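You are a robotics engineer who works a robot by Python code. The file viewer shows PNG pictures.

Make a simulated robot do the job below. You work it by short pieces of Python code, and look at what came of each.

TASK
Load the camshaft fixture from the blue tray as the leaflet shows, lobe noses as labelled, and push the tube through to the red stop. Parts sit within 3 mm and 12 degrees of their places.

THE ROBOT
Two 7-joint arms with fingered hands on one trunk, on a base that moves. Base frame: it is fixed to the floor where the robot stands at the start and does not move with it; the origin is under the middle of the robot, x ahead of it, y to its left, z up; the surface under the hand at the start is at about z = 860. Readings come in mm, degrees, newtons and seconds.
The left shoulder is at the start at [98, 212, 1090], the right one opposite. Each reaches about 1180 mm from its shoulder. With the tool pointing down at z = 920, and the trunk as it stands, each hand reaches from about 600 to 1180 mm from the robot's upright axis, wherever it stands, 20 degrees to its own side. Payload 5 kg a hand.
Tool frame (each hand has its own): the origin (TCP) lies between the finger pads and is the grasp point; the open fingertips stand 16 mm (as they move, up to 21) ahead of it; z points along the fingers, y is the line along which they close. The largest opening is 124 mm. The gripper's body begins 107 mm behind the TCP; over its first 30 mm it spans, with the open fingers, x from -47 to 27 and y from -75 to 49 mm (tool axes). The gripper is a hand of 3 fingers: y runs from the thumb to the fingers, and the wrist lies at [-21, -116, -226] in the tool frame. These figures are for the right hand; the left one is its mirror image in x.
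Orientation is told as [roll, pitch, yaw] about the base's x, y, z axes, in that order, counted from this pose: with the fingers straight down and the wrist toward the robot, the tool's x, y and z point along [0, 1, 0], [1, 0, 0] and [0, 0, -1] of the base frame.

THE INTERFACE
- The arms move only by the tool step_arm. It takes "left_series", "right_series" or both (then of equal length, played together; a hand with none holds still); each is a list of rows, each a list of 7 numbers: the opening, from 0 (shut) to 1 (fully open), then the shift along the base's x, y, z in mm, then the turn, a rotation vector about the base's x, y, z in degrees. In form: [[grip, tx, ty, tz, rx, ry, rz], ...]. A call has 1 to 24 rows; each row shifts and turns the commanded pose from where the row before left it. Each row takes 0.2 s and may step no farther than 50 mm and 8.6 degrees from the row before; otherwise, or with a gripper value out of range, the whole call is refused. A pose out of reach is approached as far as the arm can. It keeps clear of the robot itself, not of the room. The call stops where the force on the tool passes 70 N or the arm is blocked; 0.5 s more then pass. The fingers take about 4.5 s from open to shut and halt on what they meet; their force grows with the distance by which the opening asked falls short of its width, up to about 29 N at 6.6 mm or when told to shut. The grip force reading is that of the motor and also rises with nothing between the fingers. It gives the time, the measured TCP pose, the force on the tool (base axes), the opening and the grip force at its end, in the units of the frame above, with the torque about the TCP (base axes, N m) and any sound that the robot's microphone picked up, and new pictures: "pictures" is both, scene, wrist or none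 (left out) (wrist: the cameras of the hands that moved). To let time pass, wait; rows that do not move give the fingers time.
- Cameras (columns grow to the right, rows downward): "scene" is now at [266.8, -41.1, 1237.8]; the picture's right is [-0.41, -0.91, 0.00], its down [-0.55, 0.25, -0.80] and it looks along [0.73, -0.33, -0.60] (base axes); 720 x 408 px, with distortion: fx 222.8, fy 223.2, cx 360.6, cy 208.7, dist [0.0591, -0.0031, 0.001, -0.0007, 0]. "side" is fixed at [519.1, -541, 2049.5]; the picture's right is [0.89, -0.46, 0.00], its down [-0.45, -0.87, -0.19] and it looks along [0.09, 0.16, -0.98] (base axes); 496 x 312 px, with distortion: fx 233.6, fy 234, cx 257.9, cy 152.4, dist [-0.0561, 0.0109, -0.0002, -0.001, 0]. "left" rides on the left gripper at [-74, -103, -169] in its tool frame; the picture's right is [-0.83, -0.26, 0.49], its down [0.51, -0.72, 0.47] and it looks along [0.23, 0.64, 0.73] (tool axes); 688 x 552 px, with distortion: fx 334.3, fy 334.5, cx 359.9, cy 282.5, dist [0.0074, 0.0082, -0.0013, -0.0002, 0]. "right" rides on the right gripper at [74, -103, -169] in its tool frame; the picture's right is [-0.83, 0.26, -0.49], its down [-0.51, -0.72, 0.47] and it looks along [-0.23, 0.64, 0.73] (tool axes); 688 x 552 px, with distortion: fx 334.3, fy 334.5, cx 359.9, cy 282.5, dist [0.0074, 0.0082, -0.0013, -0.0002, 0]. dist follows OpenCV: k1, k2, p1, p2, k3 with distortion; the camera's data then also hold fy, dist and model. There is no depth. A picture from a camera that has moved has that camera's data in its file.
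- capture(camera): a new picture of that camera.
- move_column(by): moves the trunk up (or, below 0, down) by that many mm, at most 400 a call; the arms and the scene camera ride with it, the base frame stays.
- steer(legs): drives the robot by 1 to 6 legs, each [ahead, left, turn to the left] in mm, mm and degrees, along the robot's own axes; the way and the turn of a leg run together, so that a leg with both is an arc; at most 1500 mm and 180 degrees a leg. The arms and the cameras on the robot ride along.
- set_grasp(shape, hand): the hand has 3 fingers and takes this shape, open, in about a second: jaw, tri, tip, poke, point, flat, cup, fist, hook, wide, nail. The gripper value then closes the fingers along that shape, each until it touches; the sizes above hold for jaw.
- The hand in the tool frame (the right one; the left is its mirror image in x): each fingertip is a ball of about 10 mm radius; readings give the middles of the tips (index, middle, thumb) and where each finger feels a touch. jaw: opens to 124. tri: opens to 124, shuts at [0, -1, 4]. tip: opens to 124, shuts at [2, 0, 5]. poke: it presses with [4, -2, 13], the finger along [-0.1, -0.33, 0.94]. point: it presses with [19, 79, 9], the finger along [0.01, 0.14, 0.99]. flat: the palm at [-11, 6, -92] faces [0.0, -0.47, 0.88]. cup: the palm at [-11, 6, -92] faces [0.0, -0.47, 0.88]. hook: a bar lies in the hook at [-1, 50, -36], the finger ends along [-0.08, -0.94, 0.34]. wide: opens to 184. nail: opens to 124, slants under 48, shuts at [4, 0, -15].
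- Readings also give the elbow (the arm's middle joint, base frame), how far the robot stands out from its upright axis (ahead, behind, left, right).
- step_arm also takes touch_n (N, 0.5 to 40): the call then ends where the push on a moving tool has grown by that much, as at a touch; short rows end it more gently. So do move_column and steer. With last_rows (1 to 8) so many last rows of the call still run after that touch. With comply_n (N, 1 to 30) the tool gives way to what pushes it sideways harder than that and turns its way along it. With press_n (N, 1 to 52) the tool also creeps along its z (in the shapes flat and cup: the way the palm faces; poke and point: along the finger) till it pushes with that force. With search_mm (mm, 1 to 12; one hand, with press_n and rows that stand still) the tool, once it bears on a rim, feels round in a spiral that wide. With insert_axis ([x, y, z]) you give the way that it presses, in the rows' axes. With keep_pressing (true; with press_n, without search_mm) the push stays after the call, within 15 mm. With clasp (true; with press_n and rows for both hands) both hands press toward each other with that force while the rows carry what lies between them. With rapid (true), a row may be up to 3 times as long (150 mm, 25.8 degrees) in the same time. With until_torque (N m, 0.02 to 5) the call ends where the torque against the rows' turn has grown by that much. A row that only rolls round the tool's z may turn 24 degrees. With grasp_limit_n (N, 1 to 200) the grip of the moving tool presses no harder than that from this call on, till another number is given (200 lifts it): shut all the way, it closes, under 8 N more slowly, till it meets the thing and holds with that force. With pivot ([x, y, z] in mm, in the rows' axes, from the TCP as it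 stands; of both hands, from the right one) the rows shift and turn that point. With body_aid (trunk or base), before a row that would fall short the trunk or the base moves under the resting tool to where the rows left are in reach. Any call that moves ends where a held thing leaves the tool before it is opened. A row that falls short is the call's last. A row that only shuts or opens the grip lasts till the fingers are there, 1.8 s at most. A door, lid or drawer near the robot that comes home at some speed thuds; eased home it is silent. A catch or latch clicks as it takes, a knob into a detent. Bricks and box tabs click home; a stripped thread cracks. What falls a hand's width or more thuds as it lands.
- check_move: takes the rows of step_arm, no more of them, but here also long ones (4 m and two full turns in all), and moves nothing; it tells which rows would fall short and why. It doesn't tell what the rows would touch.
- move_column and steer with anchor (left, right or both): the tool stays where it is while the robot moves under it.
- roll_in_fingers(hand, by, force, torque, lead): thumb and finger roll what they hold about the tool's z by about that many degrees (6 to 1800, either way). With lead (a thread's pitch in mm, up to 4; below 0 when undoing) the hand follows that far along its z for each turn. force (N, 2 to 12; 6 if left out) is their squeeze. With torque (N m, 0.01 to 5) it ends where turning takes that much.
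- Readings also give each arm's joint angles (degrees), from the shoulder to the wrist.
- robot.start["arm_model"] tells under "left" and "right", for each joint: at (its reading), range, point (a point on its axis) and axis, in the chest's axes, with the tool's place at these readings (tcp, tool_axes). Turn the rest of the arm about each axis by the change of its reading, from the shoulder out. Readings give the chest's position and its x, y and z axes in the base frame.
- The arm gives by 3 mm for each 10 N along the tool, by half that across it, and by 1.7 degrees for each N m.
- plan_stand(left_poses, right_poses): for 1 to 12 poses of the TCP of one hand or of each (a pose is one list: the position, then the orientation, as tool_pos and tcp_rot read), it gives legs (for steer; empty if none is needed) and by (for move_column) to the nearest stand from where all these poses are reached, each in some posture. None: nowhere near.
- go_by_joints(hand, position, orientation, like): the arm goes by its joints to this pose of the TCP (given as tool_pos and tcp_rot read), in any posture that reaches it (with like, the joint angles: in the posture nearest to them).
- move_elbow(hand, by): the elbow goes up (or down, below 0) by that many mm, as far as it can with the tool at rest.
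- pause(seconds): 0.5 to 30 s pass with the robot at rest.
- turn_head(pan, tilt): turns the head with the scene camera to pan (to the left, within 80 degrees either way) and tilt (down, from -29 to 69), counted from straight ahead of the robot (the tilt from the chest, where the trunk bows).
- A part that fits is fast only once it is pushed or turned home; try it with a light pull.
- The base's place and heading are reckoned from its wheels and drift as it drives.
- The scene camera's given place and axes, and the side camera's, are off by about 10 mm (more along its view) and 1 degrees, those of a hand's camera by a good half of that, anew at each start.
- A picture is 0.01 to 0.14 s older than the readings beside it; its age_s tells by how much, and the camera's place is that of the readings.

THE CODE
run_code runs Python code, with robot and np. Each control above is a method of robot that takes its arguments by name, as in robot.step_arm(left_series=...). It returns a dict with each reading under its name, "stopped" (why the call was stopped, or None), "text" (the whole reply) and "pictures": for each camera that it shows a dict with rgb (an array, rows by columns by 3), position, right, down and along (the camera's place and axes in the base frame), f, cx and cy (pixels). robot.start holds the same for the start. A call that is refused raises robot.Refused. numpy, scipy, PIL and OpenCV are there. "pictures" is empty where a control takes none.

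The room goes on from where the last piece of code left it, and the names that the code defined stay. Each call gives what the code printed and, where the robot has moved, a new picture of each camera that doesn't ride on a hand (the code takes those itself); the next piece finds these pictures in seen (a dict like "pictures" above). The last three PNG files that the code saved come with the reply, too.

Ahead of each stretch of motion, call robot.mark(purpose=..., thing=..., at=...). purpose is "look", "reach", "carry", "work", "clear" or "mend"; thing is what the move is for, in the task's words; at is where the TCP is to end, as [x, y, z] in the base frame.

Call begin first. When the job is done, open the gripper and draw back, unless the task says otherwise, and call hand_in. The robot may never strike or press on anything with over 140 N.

Request:
begin()

```text
The code runs in /workdir/runs/start0.
clock: 0.0
left_tool_pos: [825.0, 53.2, 1195.5]
left_tcp_rot: [-0.1, 0.0, 0.0]
left_wrist_force: [0.5, 1.1, -0.7]
left_ft_torque: [-0.03, -0.03, -0.03]
left_opening: 123.4
left_grasp_force: 0.1
left_shape: jaw
left_fingertips: [[-9.2, 70.2, 3.9], [16.0, 71.6, 4.8], [-0.3, -71.8, 2.1]]
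left_joint angles: [124.1, 18.8, -42.5, 88.9, 48.3, -115.2, 44.4]
left_elbow: [560.6, 344.7, 1100.8]
right_tool_pos: [629.6, -545.6, 1202.4]
right_tcp_rot: [0.0, 0.1, 0.0]
right_wrist_force: [0.5, 0.1, -0.2]
right_ft_torque: [-0.01, 0.03, -0.03]
right_opening: 123.5
right_grasp_force: 0.0
right_shape: jaw
right_fingertips: [[9.2, 71.2, 4.4], [-16.0, 71.8, 4.8], [0.0, -72.6, 2.0]]
right_joint angles: [40.3, 107.5, 22.7, 100.9, 102.6, -76.5, 17.7]
right_elbow: [121.0, -664.1, 1251.3]
trunk travel left (down, up): [-279.0, 285.0]
robot x, y, heading: [-1.7, 0.9, 0.2]
stands out: [920.0, 297.0, 436.0, 748.0]
chest position: [83.1, 0.8, 1102.5]
chest axes: [[0.8092, 0.0, -0.5875], [0.0, 1.0, 0.0], [0.5875, 0.0, 0.8092]]
head pan, tilt: [-24.5, 37.1]
at 0 s; pictures: scene, side
```

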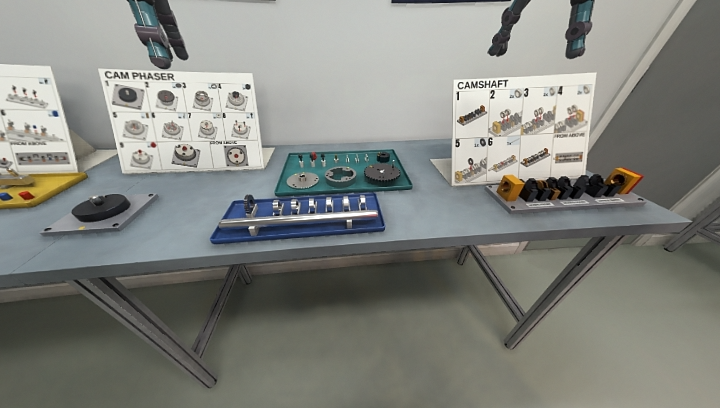

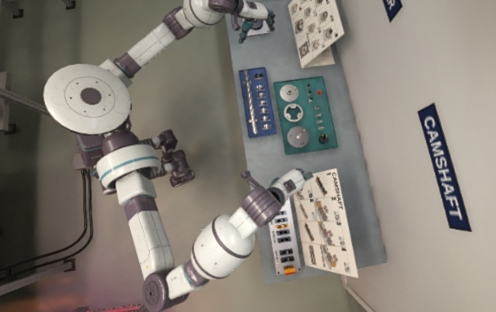

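```python
import cv2, json
from PIL import Image
print({k:(v if k not in('pictures',) else list(v.keys())) for k,v in robot.start.items() if k!='text'})
P={}
for c in ['scene','side','left','right']:
    r=robot.capture(camera=c)
    P[c]=r['pictures'][c]
    print(c,{k:v for k,v in P[c].items() if k!='rgb'})
def save(name,img,crop=None,s=1):
    if crop: img=img[crop[1]:crop[3],crop[0]:crop[2]]
    if s!=1: img=cv2.resize(img,None,fx=s,fy=s,interpolation=cv2.INTER_CUBIC)
    Image.fromarray(np.ascontiguousarray(img)).save(name)
save('a.png',P['scene']['rgb'],(430,60,660,220),5)
save('b.png',P['right']['rgb'],None,1.5)
save('c.png',P['left']['rgb'],None,1.5)
```

```text
{'stopped': None, 'clock': 0.0, 'left_tool_pos': [825.0, 53.2, 1195.5], 'left_tcp_rot': [-0.1, 0.0, 0.0], 'left_wrist_force': [0.5, 1.1, -0.7], 'left_ft_torque': [-0.03, -0.03, -0.03], 'left_opening': 123.4, 'left_grasp_force': 0.1, 'left_shape': 'jaw', 'left_fingertips': [[-9.2, 70.2, 3.9], [16.0, 71.6, 4.8], [-0.3, -71.8, 2.1]], 'left_joint angles': [124.1, 18.8, -42.5, 88.9, 48.3, -115.2, 44.4], 'left_elbow': [560.6, 344.7, 1100.8], 'right_tool_pos': [629.6, -545.6, 1202.4], 'right_tcp_rot': [0.0, 0.1, 0.0], 'right_wrist_force': [0.5, 0.1, -0.2], 'right_ft_torque': [-0.01, 0.03, -0.03], 'right_opening': 123.5, 'right_grasp_force': 0.0, 'right_shape': 'jaw', 'right_fingertips': [[9.2, 71.2, 4.4], [-16.0, 71.8, 4.8], [0.0, -72.6, 2.0]], 'right_joint angles': [40.3, 107.5, 22.7, 100.9, 102.6, -76.5, 17.7], 'right_elbow': [121.0, -664.1, 1251.3], 'trunk travel left (down, up)': [-279.0, 285.0], 'robot x, y, heading': [-1.7, 0.9, 0.2], 'stands out': [920.0, 297.0, 436.0, 748.0], 'chest position': [83.1, 0.8, 1102.5], 'chest axes': [[0.8092, 0.0, -0.5875], [0.0, 1.0, 0.0], [0.5875, 0.0, 0.8092]], 'head pan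, tilt': [-24.5, 37.1], 'pictures': ['scene', 'right', 'left', 'side'], 'arm_model': {'left': {'at': [124.11, 18.78, -42.54, 88.85, 48.25, -115.17, 44.43], 'range': [[-66.0, 170.0], [-23.0, 147.0], [-147.0, 147.0], [2.0, 144.0], [-164.0, 164.0], [-115.0, 115.0], [-172.0, 172.0]], 'point': [[20.0, 127.9, 0.0], [20.0, 211.7, 0.0], [132.5, 257.9, 76.2], [386.6, 342.7, 280.3], [384.2, 265.2, 403.8], [319.0, 75.0, 626.8], [371.6, 75.0, 610.7]], 'axis': [[0.0, -1.0, 0.0], [-0.5609, 0.0, 0.8279], [-0.7838, -0.3219, -0.531], [0.5756, -0.6975, -0.4268], [0.2172, 0.6336, -0.7426], [-0.2049, -0.7142, -0.6693], [-0.9562, -0.0001, 0.2929]], 'slides': [False, False, False, False, False, False, False], 'tcp': [545.2, 53.7, 512.3], 'tool_axes': [[-0.0002, 1.0, 0.0], [0.8093, 0.0001, 0.5874], [0.5874, 0.0001, -0.8093]]}, 'right': {'at': [40.3, 107.54, 22.7, 100.95, 102.63, -76.5, 17.7], 'range': [[-66.0, 170.0], [-23.0, 147.0], [-147.0, 147.0], [2.0, 144.0], [-164.0, 164.0], [-115.0, 115.0], [-172.0, 172.0]], 'point': [[20.0, -128.0, 0.0], [20.0, -211.7, 0.0], [-8.0, -348.6, 33.0], [-56.5, -663.7, 141.4], [9.6, -654.8, 271.1], [157.9, -566.2, 516.7], [210.5, -566.2, 500.6]], 'axis': [[0.0, -1.0, 0.0], [-0.7626, 0.0, -0.6468], [-0.1949, -0.9535, 0.2298], [-0.8633, 0.278, 0.4212], [0.494, 0.2952, 0.8178], [0.0883, -0.9528, 0.2906], [0.9564, -0.0005, -0.2922]], 'slides': [False, False, False, False, False, False, False], 'tcp': [384.2, -544.9, 402.3], 'tool_axes': [[0.0005, 1.0, 0.0001], [0.8089, -0.0005, 0.588], [0.588, -0.0002, -0.8089]]}}}
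scene {'position': array([ 266.8,  -41.1, 1237.8]), 'right': array([-0.4149, -0.9099,  0.    ]), 'down': array([-0.5487,  0.2502, -0.7977]), 'along': array([ 0.7258, -0.331 , -0.603 ]), 'f': 222.8, 'cx': 360.6, 'cy': 208.7, 'fy': 223.2, 'dist': array([ 0.0591, -0.0031,  0.001 , -0.0007,  0.    ]), 'model': 'radial', 'age_s': 0.092}
side {'position': array([ 519.1, -541. , 2049.5]), 'right': array([ 0.8872, -0.4615,  0.    ]), 'down': array([-0.4535, -0.8718, -0.1855]), 'along': array([ 0.0856,  0.1646, -0.9826]), 'f': 233.6, 'cx': 257.9, 'cy': 152.4, 'fy': 234.0, 'dist': array([-0.0561,  0.0109, -0.0002, -0.001 ,  0.    ]), 'model': 'radial', 'age_s': 0.094}
left {'position': array([ 719.5,  -20.6, 1365. ]), 'right': array([-0.2621, -0.8306, -0.4912]), 'down': array([-0.7212,  0.5068, -0.4722]), 'along': array([ 0.6412,  0.2305, -0.732 ]), 'f': 334.3, 'cx': 359.9, 'cy': 282.5, 'fy': 334.5, 'dist': array([ 0.0074,  0.0082, -0.0013, -0.0002,  0.    ]), 'model': 'radial', 'age_s': 0.099}
right {'position': array([ 526.2, -471.8, 1370.9]), 'right': array([ 0.2607, -0.8312,  0.4911]), 'down': array([-0.722 , -0.5054, -0.4725]), 'along': array([ 0.6409, -0.2314, -0.7319]), 'f': 334.3, 'cx': 359.9, 'cy': 282.5, 'fy': 334.5, 'dist': array([ 0.0074,  0.0082, -0.0013, -0.0002,  0.    ]), 'model': 'radial', 'age_s': 0.106}
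at 0 s; pictures: a.png, b.png, c.png
```

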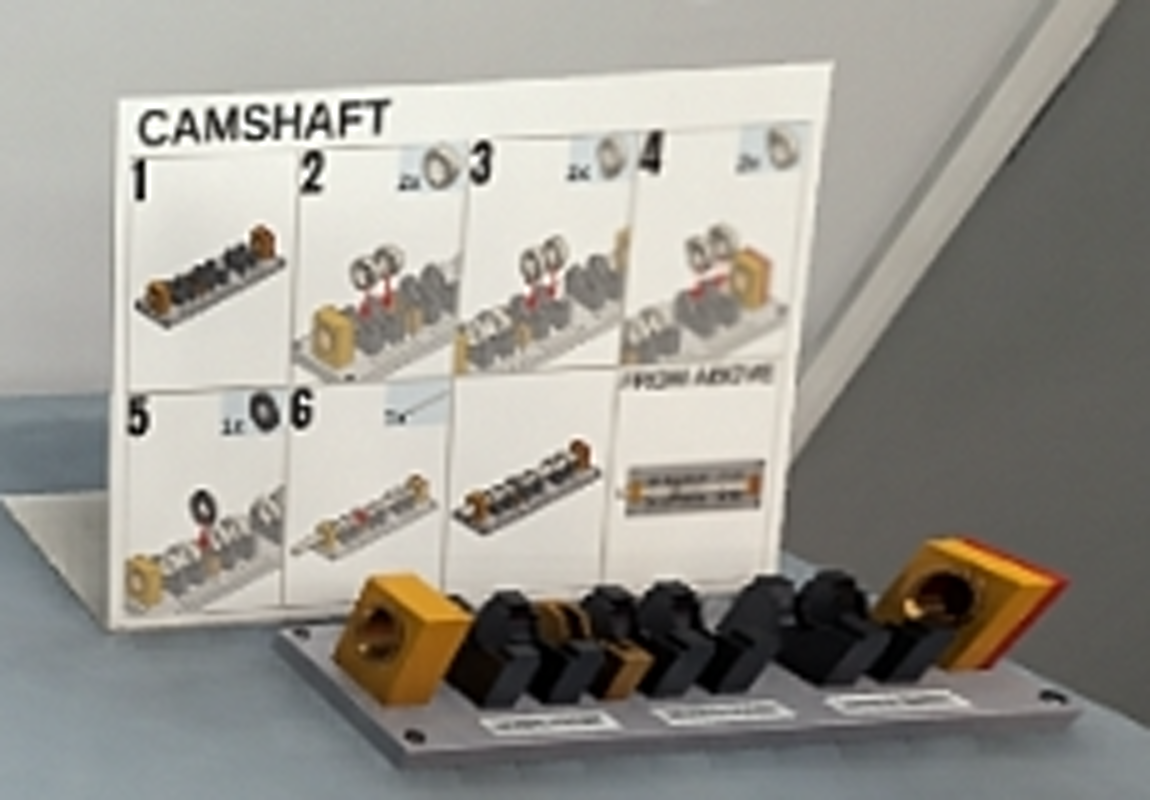

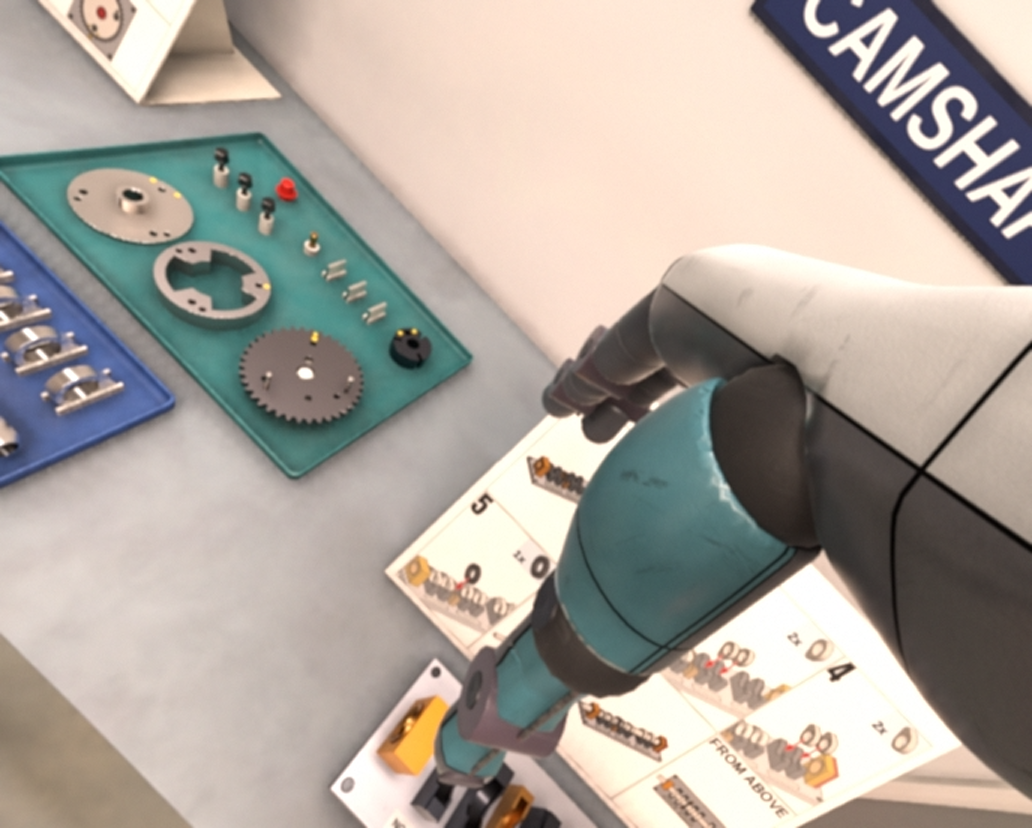

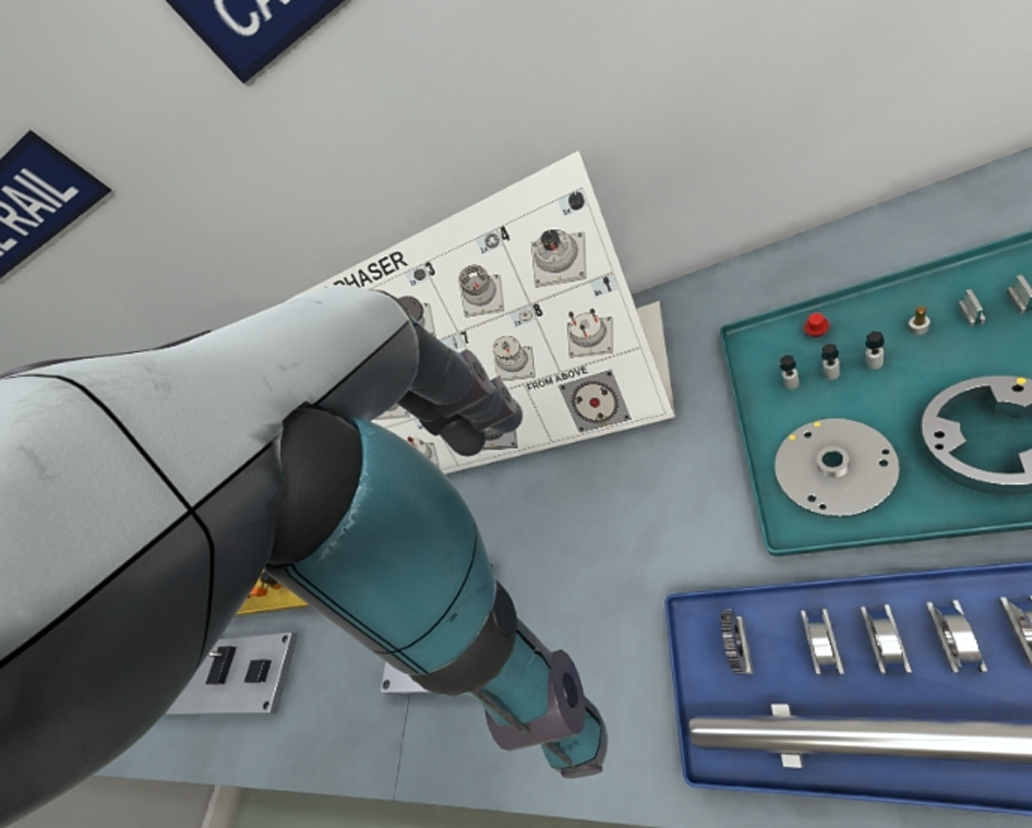

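```python
def K(p): return np.array([[p['f'],0,p['cx']],[0,p.get('fy',p['f']),p['cy']],[0,0,1.]])
def Rm(p): return np.array([p['right'],p['down'],p['along']],float)
def ray(p,u,v):
    x=cv2.undistortPoints(np.array([[[u,v]]],float),K(p),np.array(p['dist'],float))[0,0]
    d=Rm(p).T@np.array([x[0],x[1],1.]); return d/np.linalg.norm(d)
def onz(p,u,v,z):
    d=ray(p,u,v); o=np.array(p['position'],float); return o+d*(z-o[2])/d[2]
def proj(p,X):
    X=np.atleast_2d(np.array(X,float)); Xc=(X-p['position'])@Rm(p).T
    return cv2.projectPoints(Xc,np.zeros(3),np.zeros(3),K(p),np.array(p['dist'],float))[0][:,0]
def tri(obs):
    A=np.zeros((3,3));b=np.zeros(3)
    for p,u,v in obs:
        d=ray(p,u,v);M=np.eye(3)-np.outer(d,d);A+=M;b+=M@p['position']
    X=np.linalg.solve(A,b)
    return X,[np.round(proj(p,X)[0]-[u,v],1) for p,u,v in obs]
np.set_printoptions(precision=2,suppress=True)
def avgcap(c,n=8):
    ps=[robot.capture(camera=c)['pictures'][c] for i in range(n)]
    p=dict(ps[-1]); p['rgb']=np.mean([q['rgb'].astype(float) for q in ps],0).round().astype(np.uint8); return p
P0={c:avgcap(c,6) for c in ['scene','side','left','right']}
save('a.png',P0['scene']['rgb'],(200,180,400,255),6)
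save('b.png',P0['side']['rgb'],(220,50,380,300),5)
save('c.png',P0['left']['rgb'],(430,360,688,552),4)
print(robot.capture(camera='side')['clock'] if 'clock' in robot.capture(camera='side') else robot.capture(camera='side').keys())
```

```text
dict_keys(['stopped', 'text', 'taken', 'pictures'])
at 0 s; pictures: a.png, b.png, c.png
```

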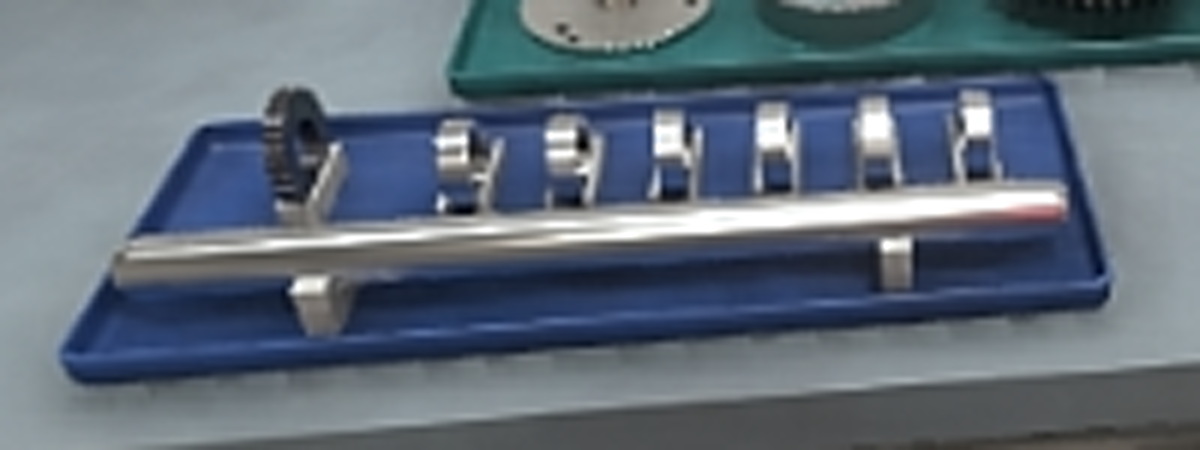

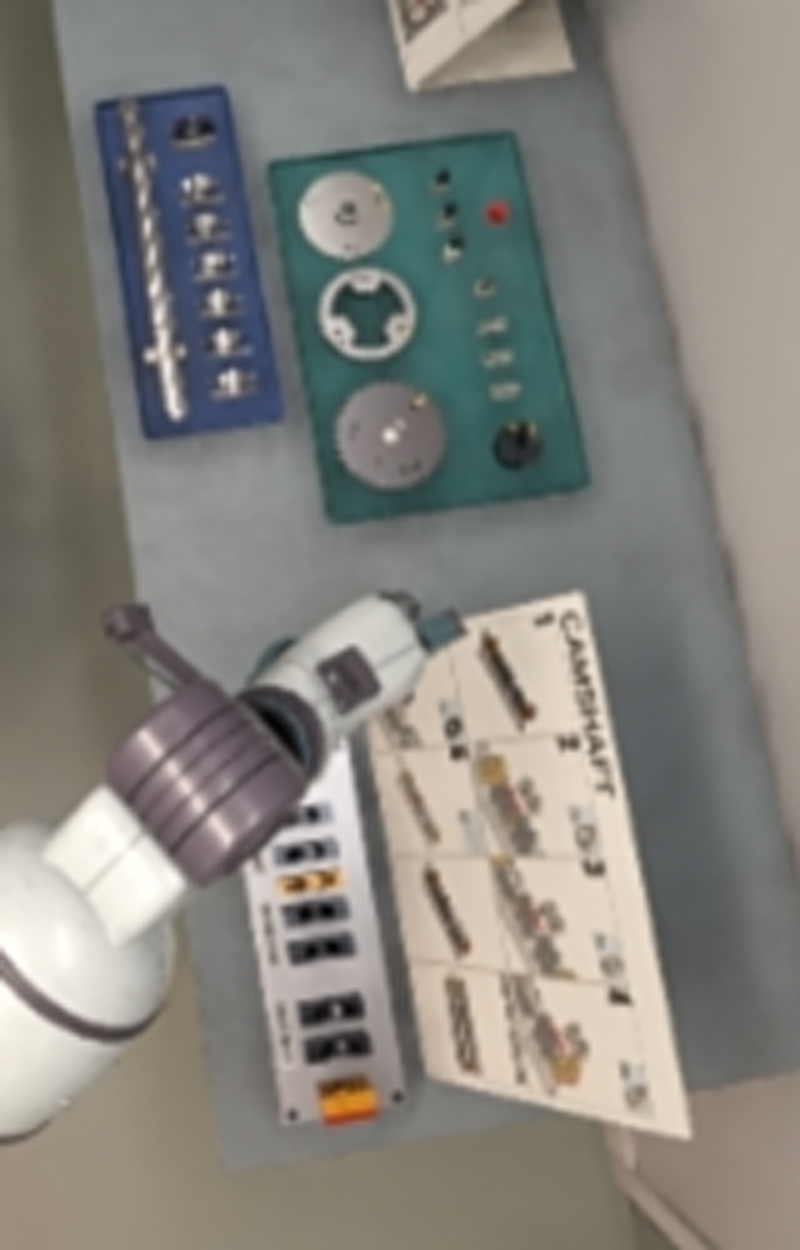

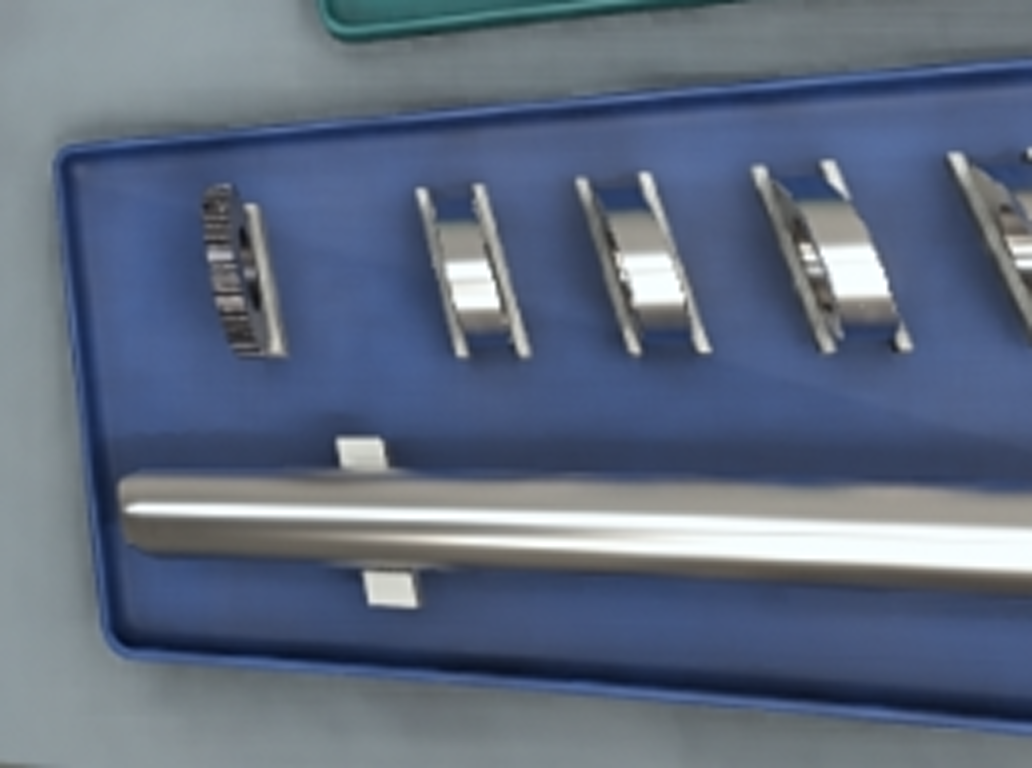

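```python
sc,sd,L,R=[P0[c] for c in ['scene','side','left','right']]
def cS(x,y): return (200+x/6-.4,180+y/6-.4)
def cD(x,y): return (220+x/5-.4,50+y/5-.4)
def cL(x,y): return (430+x/4-.4,360+y/4-.4)
def cF(x,y): return (430+x/5-.4,60+y/5-.4)
def cR(x,y): return (x/1.5,y/1.5)
print('tray far-left',tri([(sc,*cS(197,125)),(sd,*cD(224,85)),(L,*cL(58,150))]))
print('tray near-left',tri([(sc,*cS(62,360)),(sd,*cD(95,100)),(L,*cL(108,650))]))
print('tray far-right',tri([(sc,*cS(1050,76)),(sd,*cD(284,420)),(R,*cR(175,402))]))
print('tray near-right',tri([(sc,*cS(1112,285)),(sd,*cD(145,438))]))
print('tube left',tri([(sc,*cS(118,265)),(sd,*cD(128,100)),(L,*cL(122,512))]))
print('tube right',tri([(sc,*cS(1066,200)),(sd,*cD(177,420)),(R,*cR(10,437))]))
print('fix near-left hole',tri([(sc,*cF(415,737)),(R,*cR(348,785))]))
print('fix far-left hole',tri([(sc,*cF(301,634)),(R,*cR(436,672))]))
print('fix near-right hole',tri([(sc,*cF(1052,696)),(sd,*cD(292,1114))]))
for nm,(x,y) in dict(nr=(292,1114),fr=(397,1097),s1=(305,815),s2=(306,850),w=(310,883),s3=(315,912),s4=(321,948),s5=(332,1010),s6=(338,1046),end=(347,1100)).items(): print(nm,onz(sd,*cD(x,y),890))
for (x,y) in [(193,130),(200,190),(207,228),(213,266),(220,305),(226,344),(233,383)]: print(onz(sd,*cD(x,y),890))
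for (x,y) in [(48,0),(225,1170)]: print('edge',onz(sd,*cD(x,y),860))
print('leaflet top',tri([(sc,*cF(120,100)),(sd,*cD(583,592))]),tri([(sc,*cF(833,63)),(sd,*cD(692,1138))]))
print('leaflet bot',tri([(sc,*cF(108,628)),(R,*cR(385,572))]),onz(sd,*cD(428,1077),860))
save('a.png',P0['scene']['rgb'],(480,160,660,220),7)
save('b.png',P0['right']['rgb'],(200,340,688,552),2.6)
save('c.png',P0['right']['rgb'],(0,150,140,330),6)
```

```text
tray far-left (array([875.85,  68.18, 880.06]), [array([-0.6,  0.5]), array([-0.1, -0.6]), array([ 2.6, -1.2])])
tray near-left (array([741.11, 117.68, 874.54]), [array([-2.4,  0.3]), array([-0.1, -0. ]), array([ 3.2, -2.2])])
tray far-right (array([ 745.86, -300.62,  888.52]), [array([-1.1, -0.6]), array([-0.9, -0.1]), array([4.8, 1.5])])
tray near-right (array([ 611.13, -256.7 ,  880.79]), [array([-2.2, -0.9]), array([-0.3,  1. ])])
tube left (array([770.16,  94.16, 889.35]), [array([-1.4,  0.4]), array([-0.2, -0.2]), array([ 2.8, -2.3])])
tube right (array([ 649.36, -252.72,  903.65]), [array([-2.9, -2.7]), array([-0.5, -0.5]), array([ 4.6, 10.1])])
fix near-left hole (array([ 531.76, -579.3 ,  894.06]), [array([-2.1, -0.5]), array([-0. ,  4.9])])
fix far-left hole (array([ 625.88, -611.78,  894.35]), [array([-1.3, -0.4]), array([0.2, 3. ])])
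fix near-right hole (array([ 434.38, -897.39,  889.58]), [array([-4.1, -0.9]), array([-1. ,  1.1])])
nr [ 440.87 -895.41  890.  ]
fr [ 535.07 -928.2   890.  ]
s1 [ 581.06 -660.04  890.  ]
s2 [ 566.29 -689.47  890.  ]
w [ 555.09 -718.38  890.  ]
s3 [ 546.58 -744.28  890.  ]
s4 [ 535.92 -776.13  890.  ]
s5 [ 518.3  -830.74  890.  ]
s6 [ 507.85 -861.99  890.  ]
end [ 492.32 -908.51  890.  ]
[816.79  27.51 890.  ]
[790.92 -38.34 890.  ]
[777.3  -80.44 890.  ]
[ 762.97 -121.42  890.  ]
[ 749.28 -163.24  890.  ]
[ 734.87 -203.97  890.  ]
[ 721.6  -244.59  890.  ]
edge [752.99 263.78 860.  ]
edge [ 358.43 -919.74  860.  ]
leaflet top (array([ 839.51, -590.38, 1138.57]), [array([-1.9, -0.6]), array([-0.4,  1.3])]) (array([ 704.08, -978.12, 1138.  ]), [array([-3.5, -0.1]), array([-1.1,  1.7])])
leaflet bot (array([ 688.66, -532.42,  884.53]), [array([-0.9, -0.4]), array([0.1, 2.2])]) [ 570.79 -936.24  860.  ]
at 0 s; pictures: a.png, b.png, c.png
```

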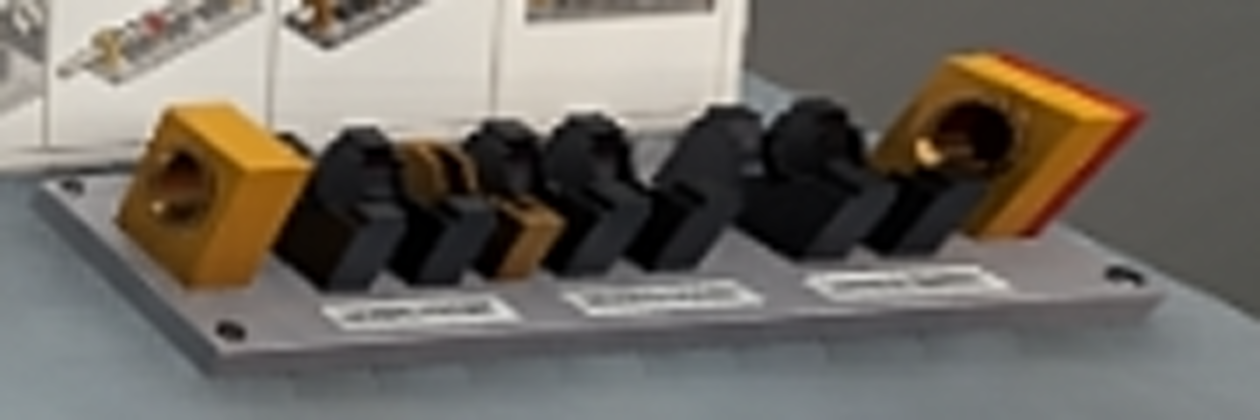

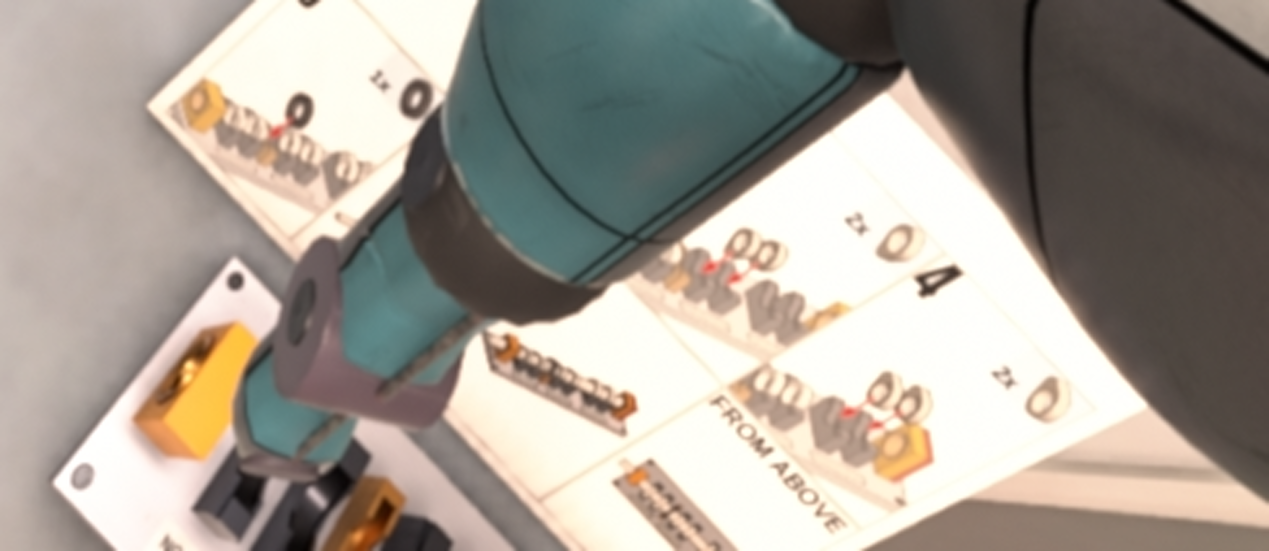

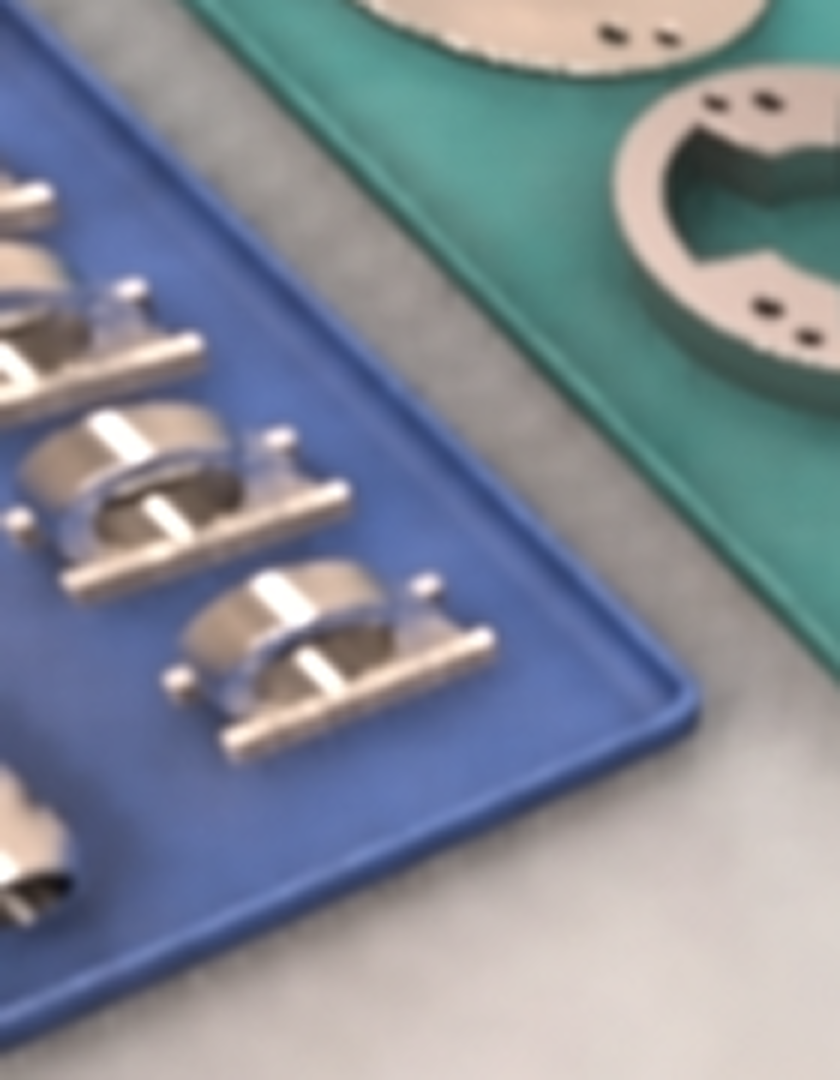

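```python
from scipy.spatial.transform import Rotation as Rot, Slerp
TH=-19.0
def Rz(d): return Rot.from_euler('z',d,degrees=True).as_matrix()
def W(a,b,z): return Rz(TH)@np.array([a,b,z],float)
def T(X): return np.array(X,float)@Rz(TH)
R0=np.array([[0,1,0],[1,0,0],[0,0,-1.]]).T
def Rtool(rpy): return Rot.from_euler('xyz',rpy,degrees=True).as_matrix()@R0
def rpy_of(R): return Rot.from_matrix(R@R0.T).as_euler('xyz',degrees=True)
st=robot.start
Rt=Rtool(st['right_tcp_rot']); 
camR_t=Rm(R)@Rt; camP_t=Rt.T@(R['position']-st['right_tool_pos'])
print(camR_t,camP_t)
def simcam(pos,Rt):
    p=dict(R); M=camR_t@Rt.T; p['right'],p['down'],p['along']=M; p['position']=np.array(pos)+Rt@camP_t; return p
for X in [[531.76,-579.3,894],[625.88,-611.78,894],[440.87,-895.41,890],[535,-928,890],[839.5,-590,1138],[704,-978,1138],[688.7,-532,884],[770,94,889],[649,-252,903],[790.9,-38.3,890],[721.6,-244.6,890]]: print(T(X))
plate=[W(691,-375,885),W(791,-375,885),W(800,-703,885),W(700,-703,885)]
leaf=[W(826,-280,875),W(840,-700,875),W(985,-695,1138),W(986,-285,1138)]
labels=[W(708,-450,885),W(708,-540,885),W(708,-632,885)]
ims=[]
for (yaw,pitch,cam) in [(-45,0,(640,-520,1190)),(-65,0,(660,-470,1190)),(-80,0,(680,-430,1190)),(-50,15,(660,-500,1190))]:
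    Rt=Rtool([0,pitch,yaw]); pos=W(*cam)-Rt@camP_t
    p=simcam(pos,Rt); im=R['rgb'].copy()
    cv2.polylines(im,[proj(p,plate).astype(np.int32)],True,(255,0,0),2);cv2.polylines(im,[proj(p,leaf).astype(np.int32)],True,(0,0,255),2)
    for q in proj(p,labels): cv2.circle(im,tuple(q.astype(int).tolist()),5,(0,255,0),-1)
    ims.append(im); print(yaw,pos,T(pos),T(pos+Rt@[0,91,15]))
save('a.png',np.vstack([np.hstack(ims[:2]),np.hstack(ims[2:])]))
```

```text
[[-0.83  0.26 -0.49]
 [-0.51 -0.72  0.47]
 [-0.23  0.64  0.73]] [  73.8  -103.69 -168.32]
[ 691.39 -374.61  894.  ]
[ 790.96 -374.68  894.  ]
[ 708.37 -703.09  890.  ]
[ 807.98 -703.26  890.  ]
[ 985.85 -284.54 1138.  ]
[ 984.05 -695.52 1138.  ]
[ 824.38 -278.8   884.  ]
[697.45 339.57 889.  ]
[695.68 -26.98 903.  ]
[760.28 221.28 890.  ]
[761.92   3.66 890.  ]
-45 [ 456.97 -825.54 1021.68] [ 700.85 -631.79 1021.68] [ 782.64 -671.68 1006.68]
-65 [ 447.96 -784.44 1021.68] [ 678.94 -595.86 1021.68] [ 742.16 -661.32 1006.68]
-80 [ 448.29 -742.89 1021.68] [ 665.72 -556.47 1021.68] [ 709.84 -636.06 1006.68]
-50 [ 441.1  -778.43 1000.58] [ 670.5  -592.41 1000.58] [ 742.52 -635.68  962.54]
at 0 s; pictures: a.png
```

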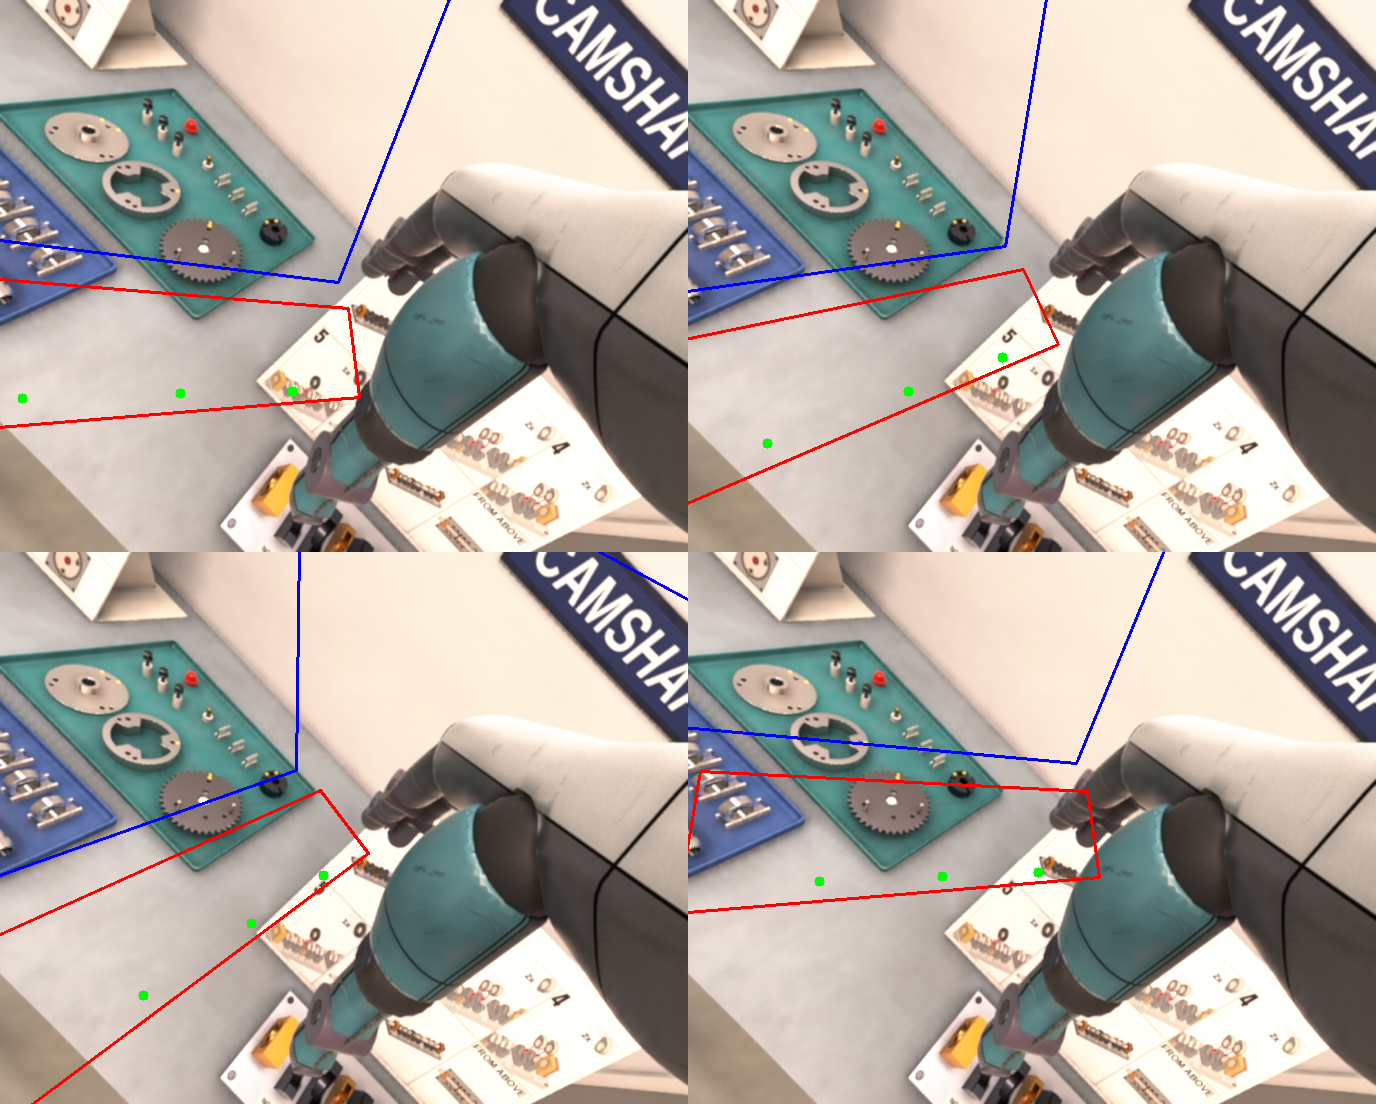

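```python
S=dict(robot.start)
def upd(r):
    for k,v in r.items():
        if k!='pictures': S[k]=v
    return r
def pose(h='right'): return np.array(S[h+'_tool_pos'],float),Rtool(S[h+'_tcp_rot'])
def show(r=None,h='right'):
    p,Rr=pose(h)
    print('t',S['clock'],'stop',S['stopped'],'| T',T(p),'rpyT',rpy_of(Rz(-TH)@Rr),'| F(T)',T(S[h+'_wrist_force']),'M(T)',T(S[h+'_ft_torque']),'open',S[h+'_opening'],'gf',S[h+'_grasp_force'])
    print('   q',S[h+'_joint angles'],'tips',S[h+'_fingertips'],'elbow',T(S[h+'_elbow']))
    if r is not None:
        for k in r:
            if k not in robot.start and k not in('text','taken'): print('   ',k,r[k])
def path(wps,h='right',vmax=42,wmax=7.5,start=None,g0=None,blend=1,ease=True,nmin=1):
    # wps: list of (pos,R,grip); returns rows through them with rounded corners
    p0,Rr0=start if start is not None else pose(h)
    ps=[p0]+[np.array(w[0],float) for w in wps]; Rs=[Rr0]+[w[1] for w in wps]
    gs=[wps[0][2] if g0 is None else g0]+[w[2] for w in wps]
    c=[max(np.linalg.norm(ps[i+1]-ps[i])/(wps[i][3] if len(wps[i])>3 else vmax),np.degrees(Rot.from_matrix(Rs[i+1]@Rs[i].T).magnitude())/wmax,1e-3) for i in range(len(wps))]
    s=np.r_[0,np.cumsum(c)]
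    n=max(int(np.ceil(s[-1]+(1 if ease and s[-1]>1.5 else 0))),nmin)
    w=np.ones(n)
    if ease and n>2: w[0]=w[-1]=.5
    t=np.r_[0,np.cumsum(w)]/w.sum()*s[-1]; t=np.clip(t,0,s[-1])
    Pp=np.stack([np.interp(t,s,[q[i] for q in ps]) for i in range(3)],1); RR=Slerp(s,Rot.from_matrix(Rs))(t); G=np.interp(t,s,gs)
    return [[float(np.clip(G[i+1],0,1)),*map(float,Pp[i+1]-Pp[i]),*map(float,(RR[i+1]*RR[i].inv()).as_rotvec(degrees=True))] for i in range(n)]
def run(rows,h='right',**kw):
    r=None
    for i in range(0,len(rows),24):
        r=upd(robot.step_arm(**{h+'_series':rows[i:i+24]},**kw))
        if r['stopped']: break
    show(r,h); return r
def RT(roll,pitch,yaw): return Rz(TH)@Rtool([roll,pitch,yaw])
tgt=W(679,-588,1022)
rows=path([(tgt,RT(0,0,-46),1)])
c=robot.check_move(right_series=rows); print(c['text'])
robot.mark(purpose='look',thing='labels and nests of the camshaft fixture, and the leaflet',at=tgt.tolist())
r=run(rows)
P1=avgcap('right',8)
save('a.png',P1['rgb'],None,1.5)
save('b.png',P1['rgb'],(0,240,400,510),3.5)
save('c.png',P1['rgb'],(0,0,400,300),3.5)
```

```text
every row is in reach
right fingertips at the last pose, as now bent (base frame): [[488.0, -837.0, 1018.0], [466.0, -848.0, 1017.0], [420.0, -711.0, 1019.0]]
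t 2.6 stop None | T [ 679.13 -586.45 1020.8 ] rpyT [ -0.2   0.  -45.9] | F(T) [-0.51  0.25 -0.3 ] M(T) [-0.01  0.01  0.02] open 123.6 gf 0.1
   q [20.1, 66.8, 59.6, 112.8, 42.8, -115.2, 45.1] tips [[9.2, 71.2, 4.4], [-16.0, 71.8, 4.8], [0.0, -72.6, 2.0]] elbow [ 286.69 -601.64  933.4 ]
    right joints allow a turn about the tool's z of [20.0, -130.0]
at 3 s; pictures: scene, side, a.png, b.png, c.png
```

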